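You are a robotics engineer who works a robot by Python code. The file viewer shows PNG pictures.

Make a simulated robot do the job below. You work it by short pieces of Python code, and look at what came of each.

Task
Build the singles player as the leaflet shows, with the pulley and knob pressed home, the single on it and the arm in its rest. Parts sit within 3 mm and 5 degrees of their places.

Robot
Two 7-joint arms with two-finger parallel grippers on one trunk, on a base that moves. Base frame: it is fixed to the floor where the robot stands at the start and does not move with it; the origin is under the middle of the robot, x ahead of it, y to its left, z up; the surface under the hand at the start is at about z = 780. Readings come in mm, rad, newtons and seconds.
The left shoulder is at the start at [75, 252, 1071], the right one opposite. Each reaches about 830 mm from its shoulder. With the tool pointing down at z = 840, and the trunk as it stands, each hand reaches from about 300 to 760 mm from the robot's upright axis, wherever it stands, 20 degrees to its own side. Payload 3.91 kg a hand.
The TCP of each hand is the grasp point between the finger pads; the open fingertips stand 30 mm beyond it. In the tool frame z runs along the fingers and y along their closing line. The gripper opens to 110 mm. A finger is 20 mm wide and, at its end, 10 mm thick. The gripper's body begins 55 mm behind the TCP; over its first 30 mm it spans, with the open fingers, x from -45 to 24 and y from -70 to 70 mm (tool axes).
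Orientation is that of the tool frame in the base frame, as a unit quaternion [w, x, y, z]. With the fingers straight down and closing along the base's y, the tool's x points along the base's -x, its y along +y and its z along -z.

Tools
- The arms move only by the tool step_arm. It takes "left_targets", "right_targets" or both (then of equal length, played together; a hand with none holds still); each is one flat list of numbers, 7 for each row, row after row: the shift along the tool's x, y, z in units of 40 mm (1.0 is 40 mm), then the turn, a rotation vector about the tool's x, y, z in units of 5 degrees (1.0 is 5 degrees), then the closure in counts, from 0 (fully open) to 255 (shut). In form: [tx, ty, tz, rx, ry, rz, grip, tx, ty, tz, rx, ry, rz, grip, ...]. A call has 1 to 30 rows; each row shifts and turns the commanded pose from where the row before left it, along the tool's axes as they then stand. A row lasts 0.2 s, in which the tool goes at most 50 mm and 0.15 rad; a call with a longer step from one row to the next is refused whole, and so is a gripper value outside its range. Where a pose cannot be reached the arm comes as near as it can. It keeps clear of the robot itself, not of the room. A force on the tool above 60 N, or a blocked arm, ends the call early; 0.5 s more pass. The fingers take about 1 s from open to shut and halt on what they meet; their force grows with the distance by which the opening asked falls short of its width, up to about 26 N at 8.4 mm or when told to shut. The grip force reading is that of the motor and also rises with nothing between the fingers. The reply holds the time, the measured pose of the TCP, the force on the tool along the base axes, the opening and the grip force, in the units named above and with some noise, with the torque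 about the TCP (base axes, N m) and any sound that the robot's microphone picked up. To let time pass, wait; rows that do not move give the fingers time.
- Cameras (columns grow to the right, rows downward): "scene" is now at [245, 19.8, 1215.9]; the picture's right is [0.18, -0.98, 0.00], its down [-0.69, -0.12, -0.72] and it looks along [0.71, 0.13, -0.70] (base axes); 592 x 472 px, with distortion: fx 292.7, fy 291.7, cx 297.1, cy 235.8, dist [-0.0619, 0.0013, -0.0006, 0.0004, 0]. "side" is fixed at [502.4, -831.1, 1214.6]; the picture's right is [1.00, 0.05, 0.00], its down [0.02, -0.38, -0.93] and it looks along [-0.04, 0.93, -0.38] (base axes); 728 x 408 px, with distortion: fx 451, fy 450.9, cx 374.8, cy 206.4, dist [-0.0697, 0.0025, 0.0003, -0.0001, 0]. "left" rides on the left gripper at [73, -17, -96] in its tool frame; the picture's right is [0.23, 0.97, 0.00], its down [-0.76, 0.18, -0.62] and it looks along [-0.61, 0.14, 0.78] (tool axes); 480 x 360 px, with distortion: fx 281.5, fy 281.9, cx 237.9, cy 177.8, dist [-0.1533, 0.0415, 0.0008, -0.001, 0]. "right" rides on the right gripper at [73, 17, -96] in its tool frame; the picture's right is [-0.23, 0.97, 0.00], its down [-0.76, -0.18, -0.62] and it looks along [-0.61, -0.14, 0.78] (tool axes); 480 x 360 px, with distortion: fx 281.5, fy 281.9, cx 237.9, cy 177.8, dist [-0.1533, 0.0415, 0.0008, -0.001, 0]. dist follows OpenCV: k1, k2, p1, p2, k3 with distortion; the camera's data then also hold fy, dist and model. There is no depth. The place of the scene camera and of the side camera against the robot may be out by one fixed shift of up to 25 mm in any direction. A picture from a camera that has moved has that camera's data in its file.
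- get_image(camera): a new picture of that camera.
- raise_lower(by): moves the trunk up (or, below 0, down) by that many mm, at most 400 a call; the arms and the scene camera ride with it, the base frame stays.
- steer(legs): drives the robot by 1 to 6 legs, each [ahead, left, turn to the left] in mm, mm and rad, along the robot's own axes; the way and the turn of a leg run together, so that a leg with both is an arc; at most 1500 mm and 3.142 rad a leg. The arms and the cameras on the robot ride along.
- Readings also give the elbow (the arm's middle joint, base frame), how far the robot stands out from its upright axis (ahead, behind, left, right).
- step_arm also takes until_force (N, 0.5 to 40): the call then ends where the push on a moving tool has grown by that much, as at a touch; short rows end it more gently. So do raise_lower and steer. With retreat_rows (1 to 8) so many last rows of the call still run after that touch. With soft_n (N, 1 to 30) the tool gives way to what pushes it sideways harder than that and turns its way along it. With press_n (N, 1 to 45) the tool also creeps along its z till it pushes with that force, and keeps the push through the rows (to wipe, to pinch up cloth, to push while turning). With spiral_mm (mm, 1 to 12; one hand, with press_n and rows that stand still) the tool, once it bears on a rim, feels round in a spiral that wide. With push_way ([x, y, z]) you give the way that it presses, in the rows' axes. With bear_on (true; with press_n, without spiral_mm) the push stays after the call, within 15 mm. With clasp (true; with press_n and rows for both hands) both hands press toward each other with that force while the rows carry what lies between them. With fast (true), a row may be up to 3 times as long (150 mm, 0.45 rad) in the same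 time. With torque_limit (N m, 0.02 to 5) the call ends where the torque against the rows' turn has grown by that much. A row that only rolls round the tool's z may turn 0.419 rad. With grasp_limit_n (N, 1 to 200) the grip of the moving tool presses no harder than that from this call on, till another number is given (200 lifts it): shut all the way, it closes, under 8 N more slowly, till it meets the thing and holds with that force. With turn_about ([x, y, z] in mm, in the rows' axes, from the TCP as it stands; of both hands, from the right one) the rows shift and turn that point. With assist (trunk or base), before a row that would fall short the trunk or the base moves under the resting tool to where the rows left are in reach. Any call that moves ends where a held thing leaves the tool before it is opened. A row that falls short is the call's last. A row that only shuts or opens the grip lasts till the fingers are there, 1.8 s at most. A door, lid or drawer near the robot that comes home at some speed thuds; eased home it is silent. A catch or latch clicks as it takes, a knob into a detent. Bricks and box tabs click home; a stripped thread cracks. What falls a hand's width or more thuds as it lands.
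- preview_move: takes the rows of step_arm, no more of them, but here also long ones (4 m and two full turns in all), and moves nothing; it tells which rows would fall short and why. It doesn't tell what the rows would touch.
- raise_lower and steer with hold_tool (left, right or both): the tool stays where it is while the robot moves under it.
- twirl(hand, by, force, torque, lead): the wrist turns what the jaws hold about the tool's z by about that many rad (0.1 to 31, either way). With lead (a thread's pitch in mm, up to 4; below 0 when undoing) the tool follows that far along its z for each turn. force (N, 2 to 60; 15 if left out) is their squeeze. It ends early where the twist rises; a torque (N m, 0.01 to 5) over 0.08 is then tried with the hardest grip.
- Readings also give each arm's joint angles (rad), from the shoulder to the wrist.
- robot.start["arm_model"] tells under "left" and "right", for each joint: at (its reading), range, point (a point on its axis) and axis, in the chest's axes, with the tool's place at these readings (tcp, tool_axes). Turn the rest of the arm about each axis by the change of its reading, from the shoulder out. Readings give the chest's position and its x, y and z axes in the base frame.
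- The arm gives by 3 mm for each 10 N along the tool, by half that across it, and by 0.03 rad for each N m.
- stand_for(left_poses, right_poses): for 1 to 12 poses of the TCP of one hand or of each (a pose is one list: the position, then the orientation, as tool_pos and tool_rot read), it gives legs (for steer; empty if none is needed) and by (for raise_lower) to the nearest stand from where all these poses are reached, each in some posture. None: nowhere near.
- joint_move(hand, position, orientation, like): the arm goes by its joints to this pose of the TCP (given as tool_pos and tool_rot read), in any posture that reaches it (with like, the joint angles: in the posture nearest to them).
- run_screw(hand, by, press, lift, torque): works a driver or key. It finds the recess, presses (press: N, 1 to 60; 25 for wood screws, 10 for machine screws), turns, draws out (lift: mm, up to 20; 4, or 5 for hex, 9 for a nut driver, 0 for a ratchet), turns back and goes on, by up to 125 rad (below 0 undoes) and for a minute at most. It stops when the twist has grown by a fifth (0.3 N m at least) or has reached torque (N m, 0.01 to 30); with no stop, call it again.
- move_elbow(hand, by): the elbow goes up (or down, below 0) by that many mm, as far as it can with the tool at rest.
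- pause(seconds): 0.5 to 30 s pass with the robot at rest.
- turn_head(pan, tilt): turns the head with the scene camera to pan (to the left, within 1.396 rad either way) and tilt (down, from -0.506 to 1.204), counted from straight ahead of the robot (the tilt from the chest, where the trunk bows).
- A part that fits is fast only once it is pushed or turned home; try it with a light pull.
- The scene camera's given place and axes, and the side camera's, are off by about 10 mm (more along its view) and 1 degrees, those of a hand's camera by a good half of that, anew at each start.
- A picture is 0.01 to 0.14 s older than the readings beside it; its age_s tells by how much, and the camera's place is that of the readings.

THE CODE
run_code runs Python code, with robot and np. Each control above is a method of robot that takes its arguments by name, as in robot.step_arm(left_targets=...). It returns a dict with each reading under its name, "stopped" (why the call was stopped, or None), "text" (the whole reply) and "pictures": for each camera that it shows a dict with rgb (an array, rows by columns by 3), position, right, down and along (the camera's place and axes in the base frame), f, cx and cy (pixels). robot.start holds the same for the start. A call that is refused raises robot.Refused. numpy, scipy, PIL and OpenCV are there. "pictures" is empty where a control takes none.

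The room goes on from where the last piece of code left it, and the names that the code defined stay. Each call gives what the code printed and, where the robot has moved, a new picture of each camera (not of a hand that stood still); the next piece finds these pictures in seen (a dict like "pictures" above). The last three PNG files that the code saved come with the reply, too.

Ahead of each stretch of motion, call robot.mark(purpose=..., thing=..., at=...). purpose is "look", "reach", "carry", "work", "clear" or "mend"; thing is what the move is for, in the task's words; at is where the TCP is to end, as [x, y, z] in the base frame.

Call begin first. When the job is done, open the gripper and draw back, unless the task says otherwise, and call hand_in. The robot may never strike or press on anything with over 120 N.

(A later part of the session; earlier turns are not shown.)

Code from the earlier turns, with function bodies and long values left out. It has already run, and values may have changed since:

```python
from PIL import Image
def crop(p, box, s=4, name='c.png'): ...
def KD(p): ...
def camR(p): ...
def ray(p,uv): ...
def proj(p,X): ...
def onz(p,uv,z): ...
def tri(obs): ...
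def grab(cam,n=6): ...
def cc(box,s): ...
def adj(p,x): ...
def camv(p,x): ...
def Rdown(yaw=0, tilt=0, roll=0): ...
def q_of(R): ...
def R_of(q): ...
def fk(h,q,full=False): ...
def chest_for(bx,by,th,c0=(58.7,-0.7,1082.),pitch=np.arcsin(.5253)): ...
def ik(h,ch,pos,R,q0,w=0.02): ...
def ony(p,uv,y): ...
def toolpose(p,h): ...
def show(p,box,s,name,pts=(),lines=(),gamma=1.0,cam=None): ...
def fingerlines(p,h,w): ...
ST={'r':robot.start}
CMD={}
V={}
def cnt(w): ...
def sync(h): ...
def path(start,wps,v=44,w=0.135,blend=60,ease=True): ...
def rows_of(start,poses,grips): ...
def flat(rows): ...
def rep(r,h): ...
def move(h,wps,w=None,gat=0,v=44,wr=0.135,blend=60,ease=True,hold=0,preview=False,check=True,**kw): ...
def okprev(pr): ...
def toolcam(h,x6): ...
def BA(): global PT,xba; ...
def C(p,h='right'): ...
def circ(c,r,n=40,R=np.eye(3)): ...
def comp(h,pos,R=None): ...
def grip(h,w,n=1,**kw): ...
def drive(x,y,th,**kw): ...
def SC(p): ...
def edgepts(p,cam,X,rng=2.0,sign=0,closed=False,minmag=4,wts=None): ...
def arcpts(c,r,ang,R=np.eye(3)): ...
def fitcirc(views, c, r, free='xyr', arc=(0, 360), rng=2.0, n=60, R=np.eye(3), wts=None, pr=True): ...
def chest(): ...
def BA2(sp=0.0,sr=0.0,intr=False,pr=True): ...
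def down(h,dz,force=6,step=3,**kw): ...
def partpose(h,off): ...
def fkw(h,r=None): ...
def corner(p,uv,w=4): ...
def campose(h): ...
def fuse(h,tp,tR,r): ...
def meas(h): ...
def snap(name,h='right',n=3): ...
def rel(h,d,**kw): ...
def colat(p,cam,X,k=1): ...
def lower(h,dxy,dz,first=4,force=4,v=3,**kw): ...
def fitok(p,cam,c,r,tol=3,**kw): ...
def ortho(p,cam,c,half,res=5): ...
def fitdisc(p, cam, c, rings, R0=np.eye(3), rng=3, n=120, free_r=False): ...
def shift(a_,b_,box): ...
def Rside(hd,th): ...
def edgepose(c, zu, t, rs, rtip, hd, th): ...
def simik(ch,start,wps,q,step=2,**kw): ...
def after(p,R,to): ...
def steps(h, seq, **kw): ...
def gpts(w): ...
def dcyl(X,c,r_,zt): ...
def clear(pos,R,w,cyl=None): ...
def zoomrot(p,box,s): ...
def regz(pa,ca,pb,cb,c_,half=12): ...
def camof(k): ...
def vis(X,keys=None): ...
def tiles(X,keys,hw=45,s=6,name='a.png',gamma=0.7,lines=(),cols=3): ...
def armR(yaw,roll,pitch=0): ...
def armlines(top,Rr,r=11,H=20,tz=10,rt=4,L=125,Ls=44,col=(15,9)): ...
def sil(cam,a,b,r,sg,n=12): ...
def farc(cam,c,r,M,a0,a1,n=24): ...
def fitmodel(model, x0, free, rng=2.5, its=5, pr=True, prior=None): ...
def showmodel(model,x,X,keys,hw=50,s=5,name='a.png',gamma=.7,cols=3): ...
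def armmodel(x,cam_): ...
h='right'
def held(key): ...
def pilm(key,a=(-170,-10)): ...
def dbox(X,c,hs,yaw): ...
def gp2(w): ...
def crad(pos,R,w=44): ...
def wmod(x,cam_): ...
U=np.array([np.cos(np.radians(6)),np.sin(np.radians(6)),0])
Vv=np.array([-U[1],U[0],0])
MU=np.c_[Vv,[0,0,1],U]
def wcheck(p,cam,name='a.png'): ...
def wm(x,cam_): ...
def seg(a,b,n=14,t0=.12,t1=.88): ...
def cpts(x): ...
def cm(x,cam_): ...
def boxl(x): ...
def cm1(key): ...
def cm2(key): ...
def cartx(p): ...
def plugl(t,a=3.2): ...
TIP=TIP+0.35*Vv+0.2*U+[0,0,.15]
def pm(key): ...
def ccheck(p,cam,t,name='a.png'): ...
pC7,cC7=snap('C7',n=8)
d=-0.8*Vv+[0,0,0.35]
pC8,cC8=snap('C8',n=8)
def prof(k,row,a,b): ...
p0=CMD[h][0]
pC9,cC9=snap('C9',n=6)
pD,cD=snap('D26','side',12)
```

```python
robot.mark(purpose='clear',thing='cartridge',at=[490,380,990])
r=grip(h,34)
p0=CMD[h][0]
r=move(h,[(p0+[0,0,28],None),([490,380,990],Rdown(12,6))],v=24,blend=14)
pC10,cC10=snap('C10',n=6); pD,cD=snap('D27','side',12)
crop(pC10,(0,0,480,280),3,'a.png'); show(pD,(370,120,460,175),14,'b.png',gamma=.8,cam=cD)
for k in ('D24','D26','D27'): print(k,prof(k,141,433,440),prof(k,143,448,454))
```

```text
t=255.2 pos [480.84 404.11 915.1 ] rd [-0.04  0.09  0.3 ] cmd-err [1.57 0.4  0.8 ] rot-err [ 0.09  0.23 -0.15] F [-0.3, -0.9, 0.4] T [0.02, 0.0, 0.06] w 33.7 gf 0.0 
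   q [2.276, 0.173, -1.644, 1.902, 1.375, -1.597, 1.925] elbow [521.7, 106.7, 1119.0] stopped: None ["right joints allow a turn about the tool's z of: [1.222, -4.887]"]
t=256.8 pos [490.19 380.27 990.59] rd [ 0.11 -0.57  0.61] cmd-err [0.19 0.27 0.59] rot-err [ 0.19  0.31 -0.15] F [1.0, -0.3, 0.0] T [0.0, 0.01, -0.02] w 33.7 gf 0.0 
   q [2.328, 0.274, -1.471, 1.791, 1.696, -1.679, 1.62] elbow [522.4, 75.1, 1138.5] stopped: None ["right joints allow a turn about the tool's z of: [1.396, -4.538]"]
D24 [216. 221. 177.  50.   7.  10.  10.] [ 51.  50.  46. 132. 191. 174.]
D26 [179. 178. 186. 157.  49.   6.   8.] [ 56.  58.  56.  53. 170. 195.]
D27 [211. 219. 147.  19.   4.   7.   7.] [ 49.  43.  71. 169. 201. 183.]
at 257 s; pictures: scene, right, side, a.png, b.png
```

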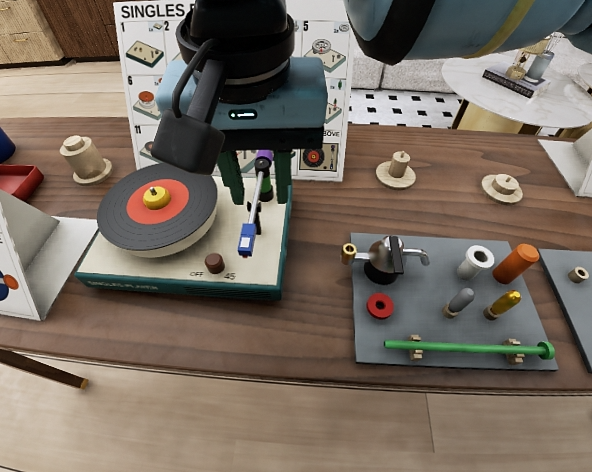

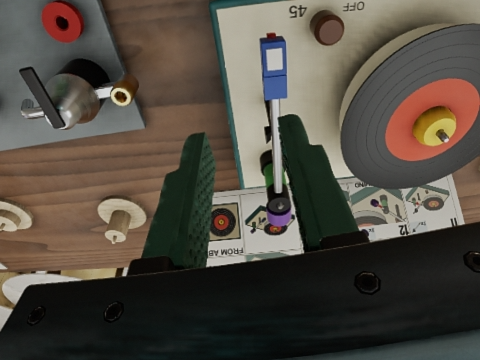

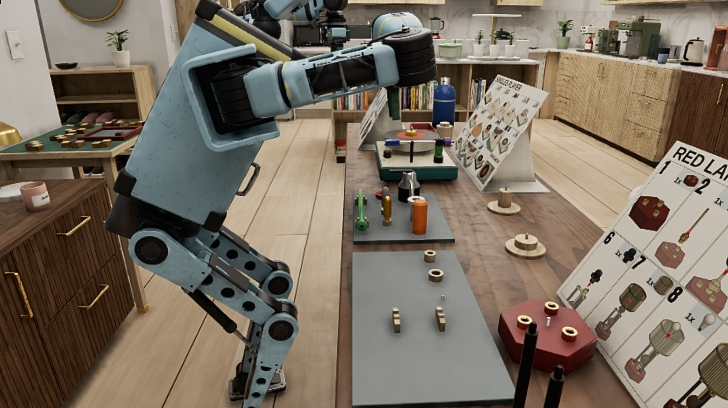

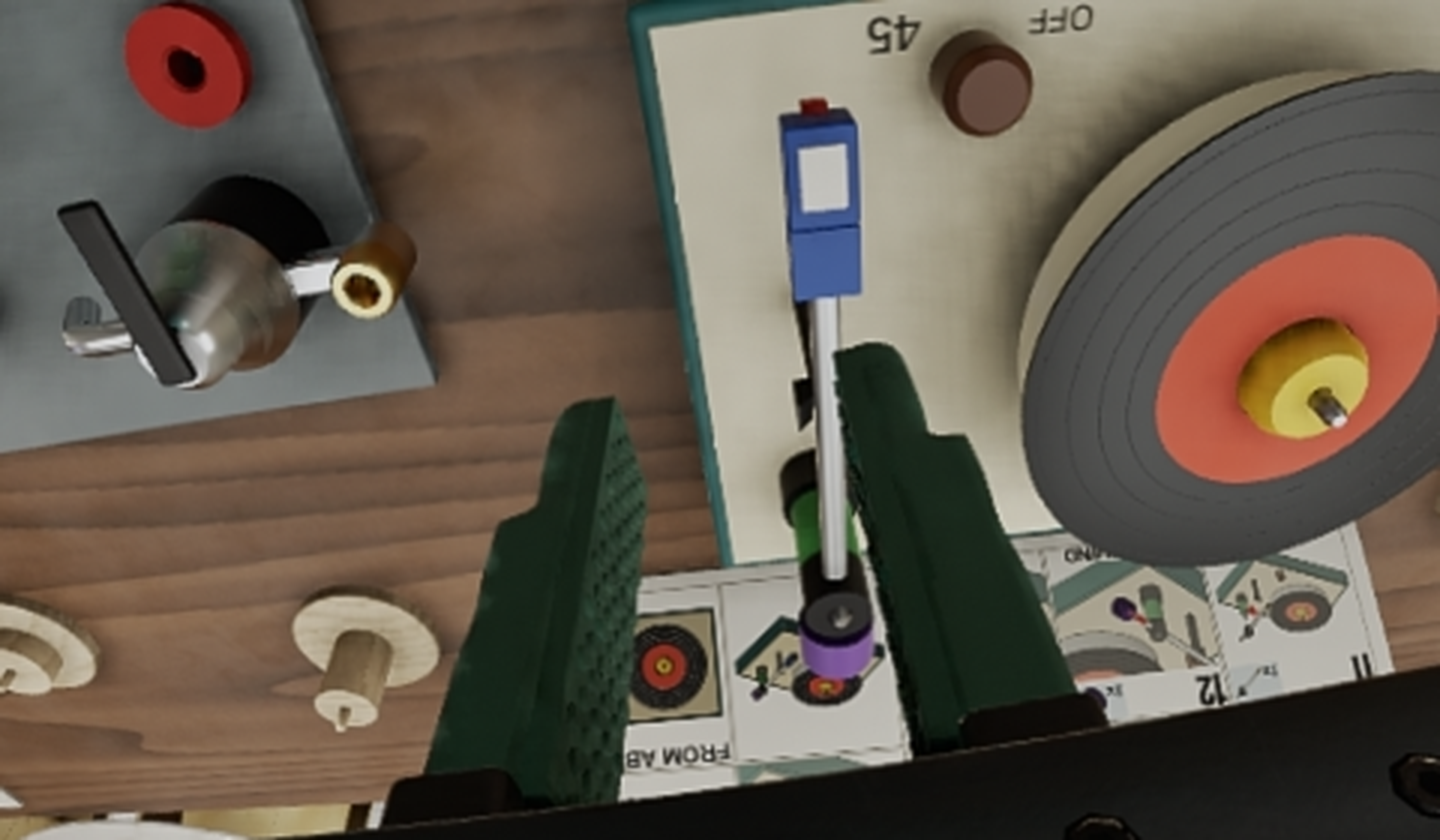

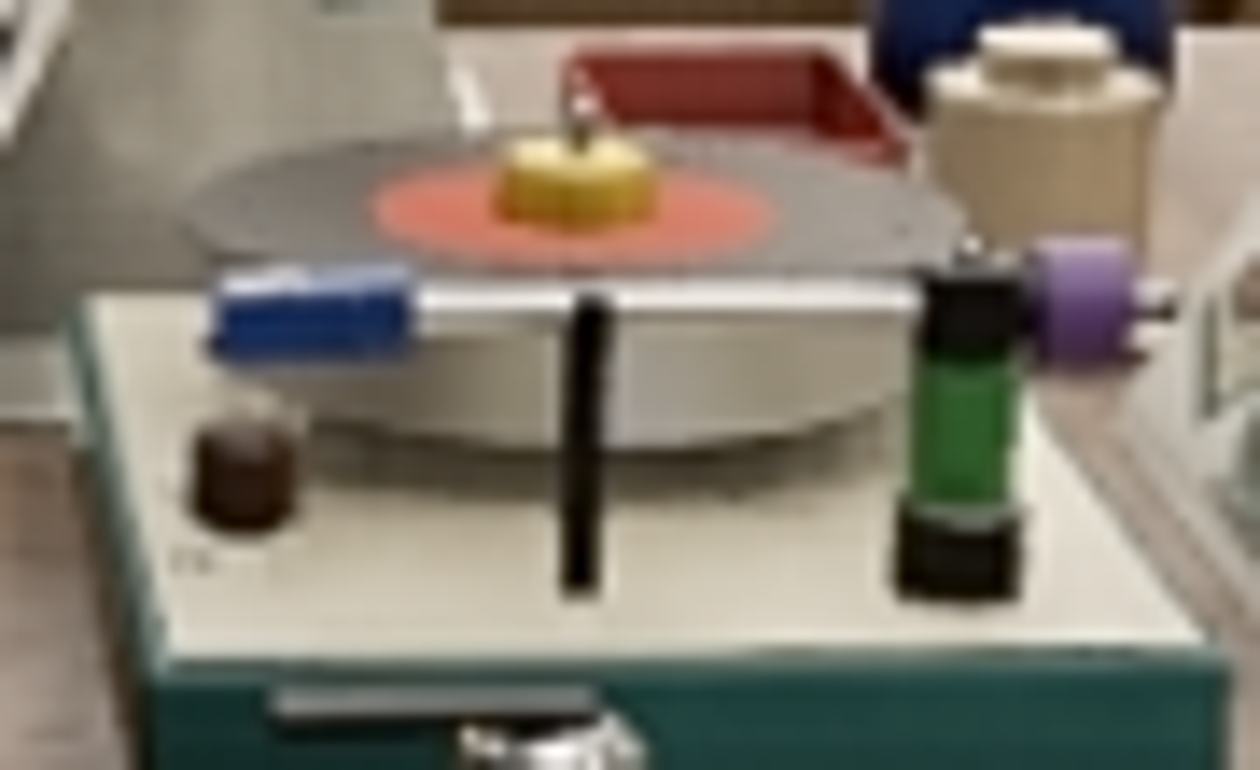

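```python
def cm3(x,cam_):
    P,M,c=cpts(x); k='C10'
    return [(k,seg(P(-1,-1,1),P(1,-1,1))),(k,seg(P(-1,1,1),P(1,1,1))),(k,seg(P(1,-1,1),P(1,1,1))),(k,seg(P(-1,-1,1),P(-1,1,1))),(k,seg(P(-1,1,-1),P(-1,.45,-1),6)),(k,seg(P(-1,-1,-1),P(-1,-.5,-1),6)),(k,seg(P(-1,-1,-1),P(1,-1,-1)))]
c=TIP-U*4.5; xf=dict(x=c[0],y=c[1],z=886.3,yaw=6,pitch=-2,roll=0,L=40,W=15.6,H=13.6)
xf=fitmodel(cm3,xf,['x','y','yaw','pitch'],rng=2)
hb2=fitcirc([(pC10,cC10,(-100,100))],[619,418.4,898],11,'xy',rng=2.5)
P,M,c=cpts(xf); print('mouth from hub',MU.T@(P(1,0,0)-np.r_[hb2[:2],888]))
show(pC10,(240,25,320,235),5,'a.png',lines=boxl(xf)+[circ(hb2[:3],11),circ(np.r_[hb2[:2],887.5]+U*14,13,R=MU),circ(np.r_[hb2[:2],887.5]+U*32,13,R=MU)],gamma=.7,cam=cC10)
im=Image.fromarray(np.asarray(V['W5']['rgb']).astype(np.uint8)).crop((80,0,480,270)).rotate(180).resize((1600,1080),Image.LANCZOS); im.save('b.png')
crop(V['S21'] ,(105,0,360,190),6,'c.png')
```

```text
{'x': 487.22, 'y': 404.91, 'z': 886.3, 'yaw': 5.89, 'pitch': -2.64, 'roll': 0.0, 'L': 40.0, 'W': 15.6, 'H': 13.6} n 72 med 0.11
circle [619.59 418.62 898.    11.  ] n 47 med 0.11
mouth from hub [   0.17   -0.78 -113.1 ]
at 257 s; pictures: a.png, b.png, c.png
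```

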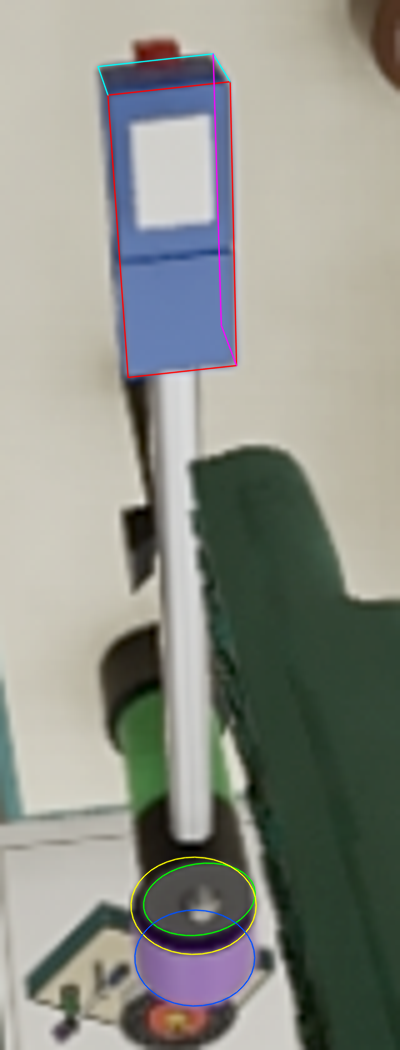

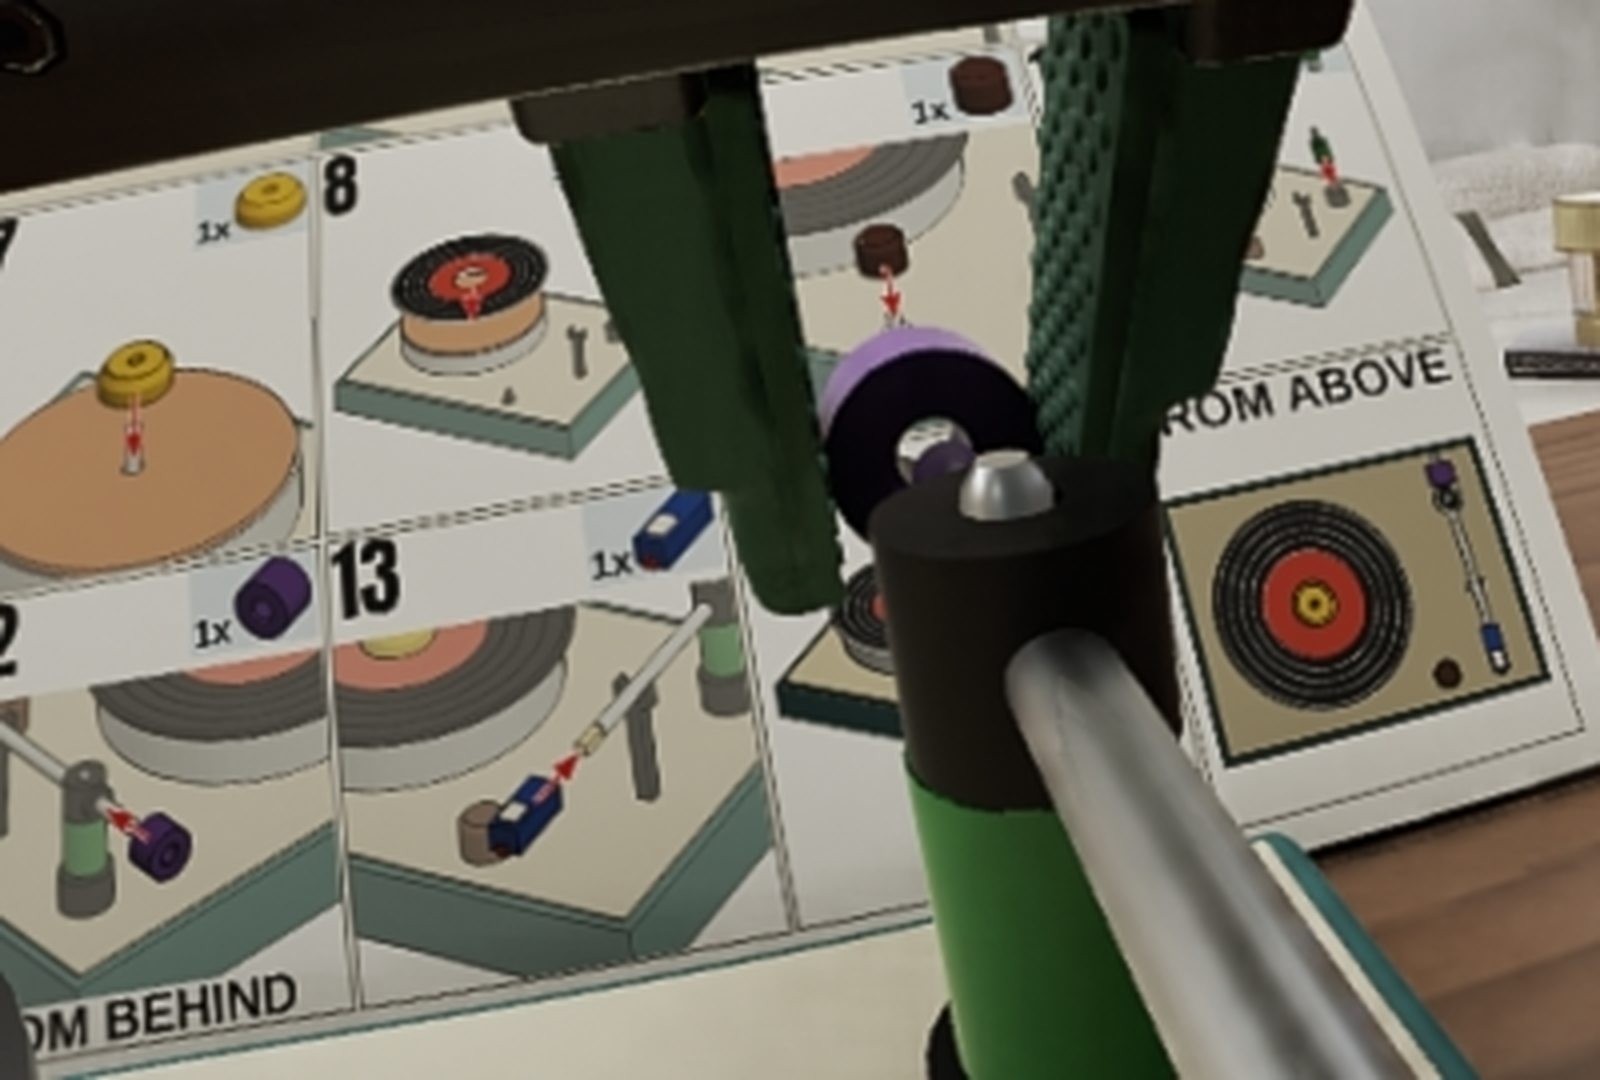

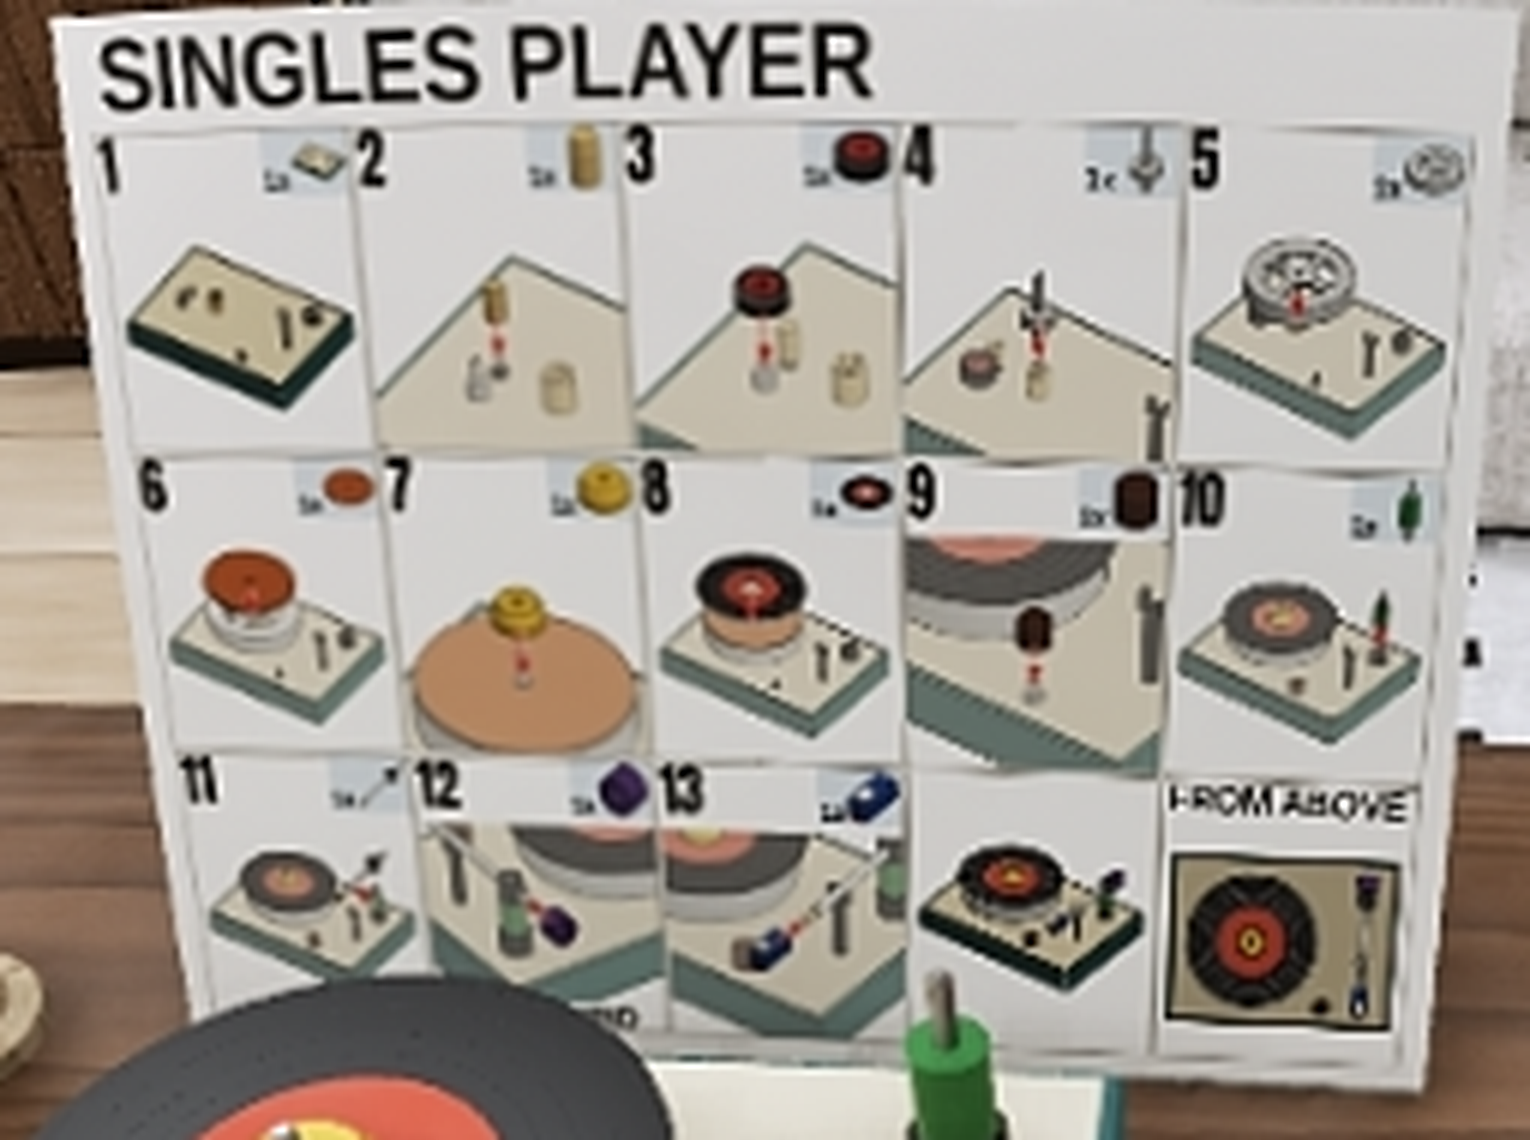

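```python
robot.mark(purpose='clear',thing='singles player',at=[545,60,1010])
r=move(h,[([545,60,1010],Rdown(15,10))],w=110,v=40)
pS,cS=snap('S29','scene',10); pD,cD=snap('D28','side',12)
crop(pS,(60,130,320,310),5,'a.png'); show(pD,(365,115,470,190),12,'b.png',gamma=.8,cam=cD)
for k in ('D26','D27','D28'): print(k,prof(k,141,433,440),prof(k,143,448,454),prof(k,141,397,404))
print({k:v for k,v in ST['r'].items() if k in('left_width','right_width','left_tool_pos','right_tool_pos')})
a0=np.asarray(robot.start['pictures']['side']['rgb']).astype(np.uint8); a1=np.asarray(pD['rgb']).astype(np.uint8)
Image.fromarray(np.hstack([a0[60:,320:],a1[60:,320:]])).resize((1632,696),Image.LANCZOS).save('c.png')
```

```text
t=259.2 pos [ 547.67   61.24 1010.7 ] rd [-0.47 -0.74 -0.8 ] cmd-err [2.67 1.24 0.7 ] rot-err [ 0.18  0.24 -0.19] F [-0.4, 0.7, -0.1] T [0.0, -0.02, 0.02] w 109.8 gf 0.1 
   q [2.309, 1.267, -1.342, 2.208, 1.719, -1.765, 0.997] elbow [408.0, -220.2, 1100.5] stopped: None ["right joints allow a turn about the tool's z of: [1.92, -4.014]"]
D26 [179. 178. 186. 157.  49.   6.   8.] [ 56.  58.  56.  53. 170. 195.] [ 31.  38.  37.  66. 170. 201. 197.]
D27 [211. 219. 147.  19.   4.   7.   7.] [ 49.  43.  71. 169. 201. 183.] [ 39.  42. 120. 229. 223. 221. 219.]
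D28 [50. 49. 52. 46. 16.  7.  9.] [ 51.  47.  73. 170. 202. 183.] [ 46.  51. 126. 238. 238. 236. 236.]
{'left_tool_pos': [286.6, 783.3, 1085.0], 'left_width': 110.2, 'right_tool_pos': [547.2, 60.5, 1009.9], 'right_width': 109.8}
at 259 s; pictures: scene, right, side, a.png, b.png, c.png
```

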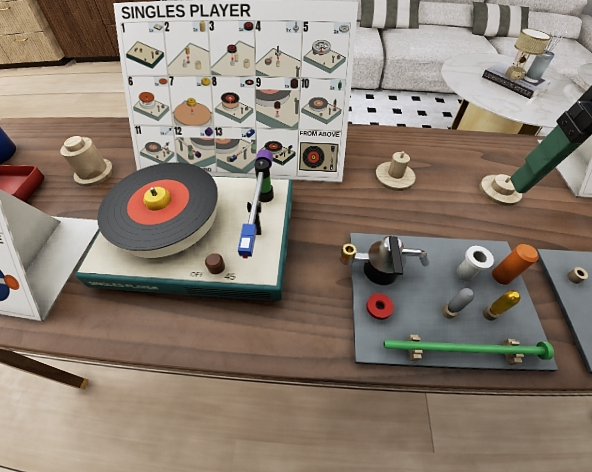

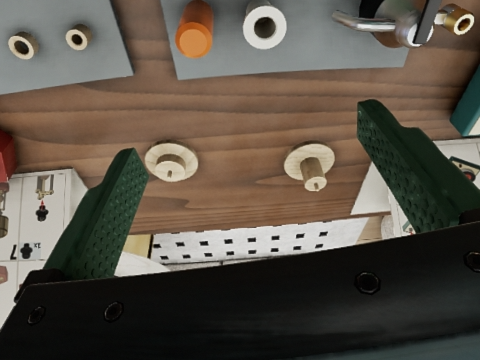

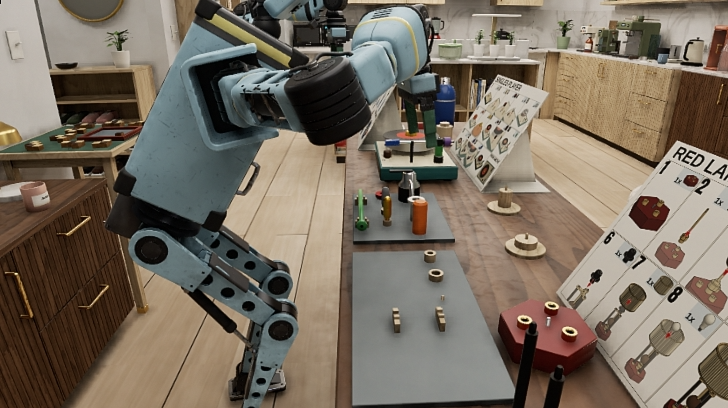

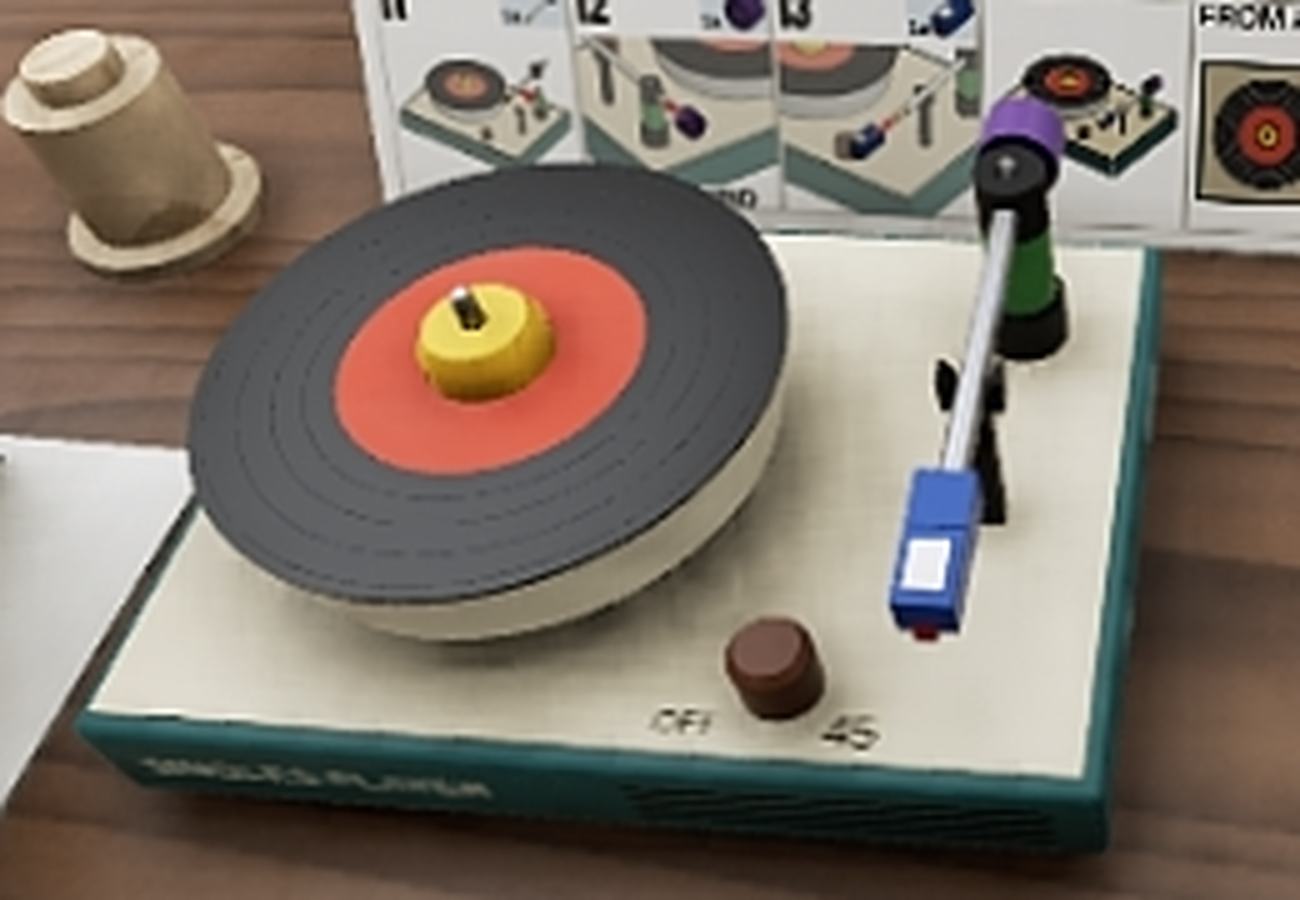

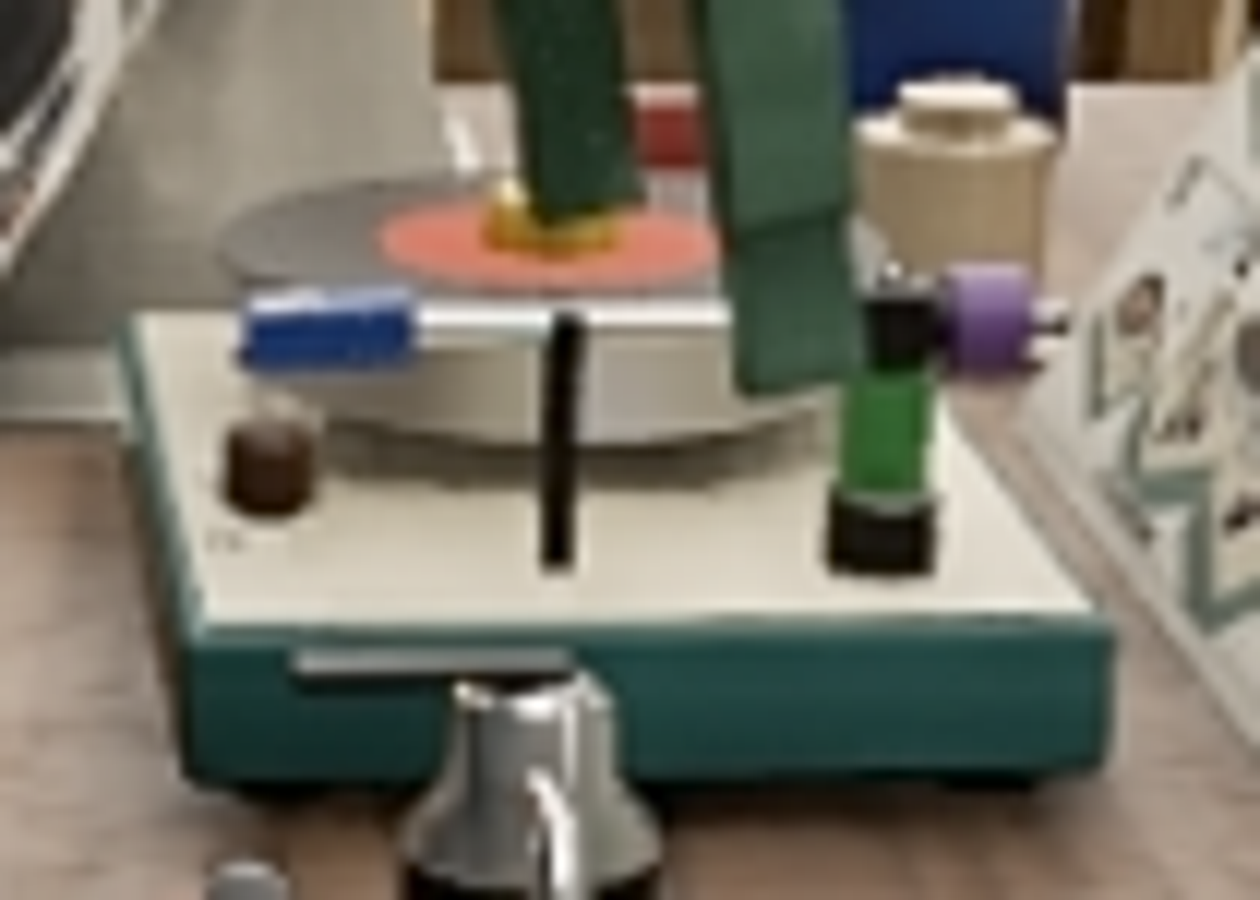

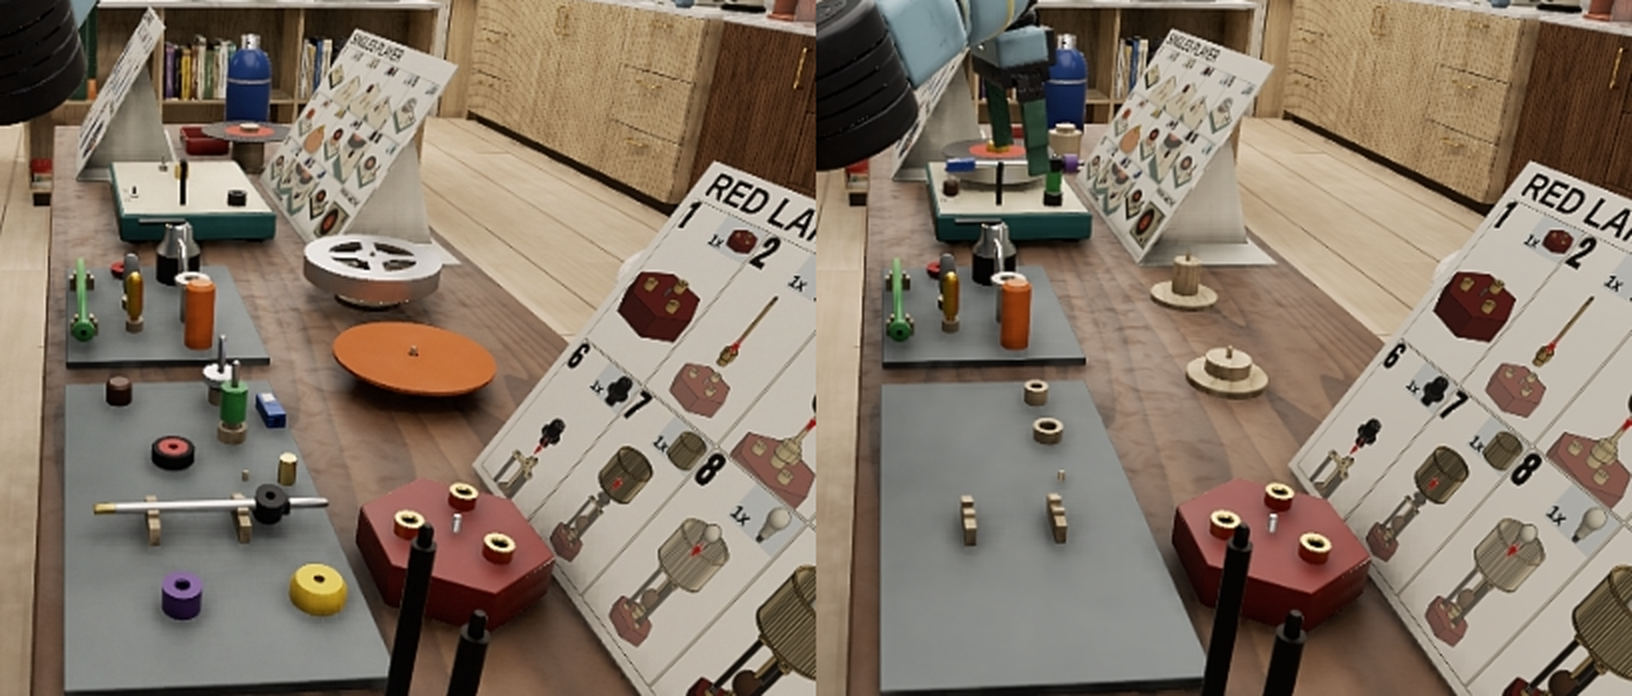

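Request:
hand_in()

```text
Handed in.
```

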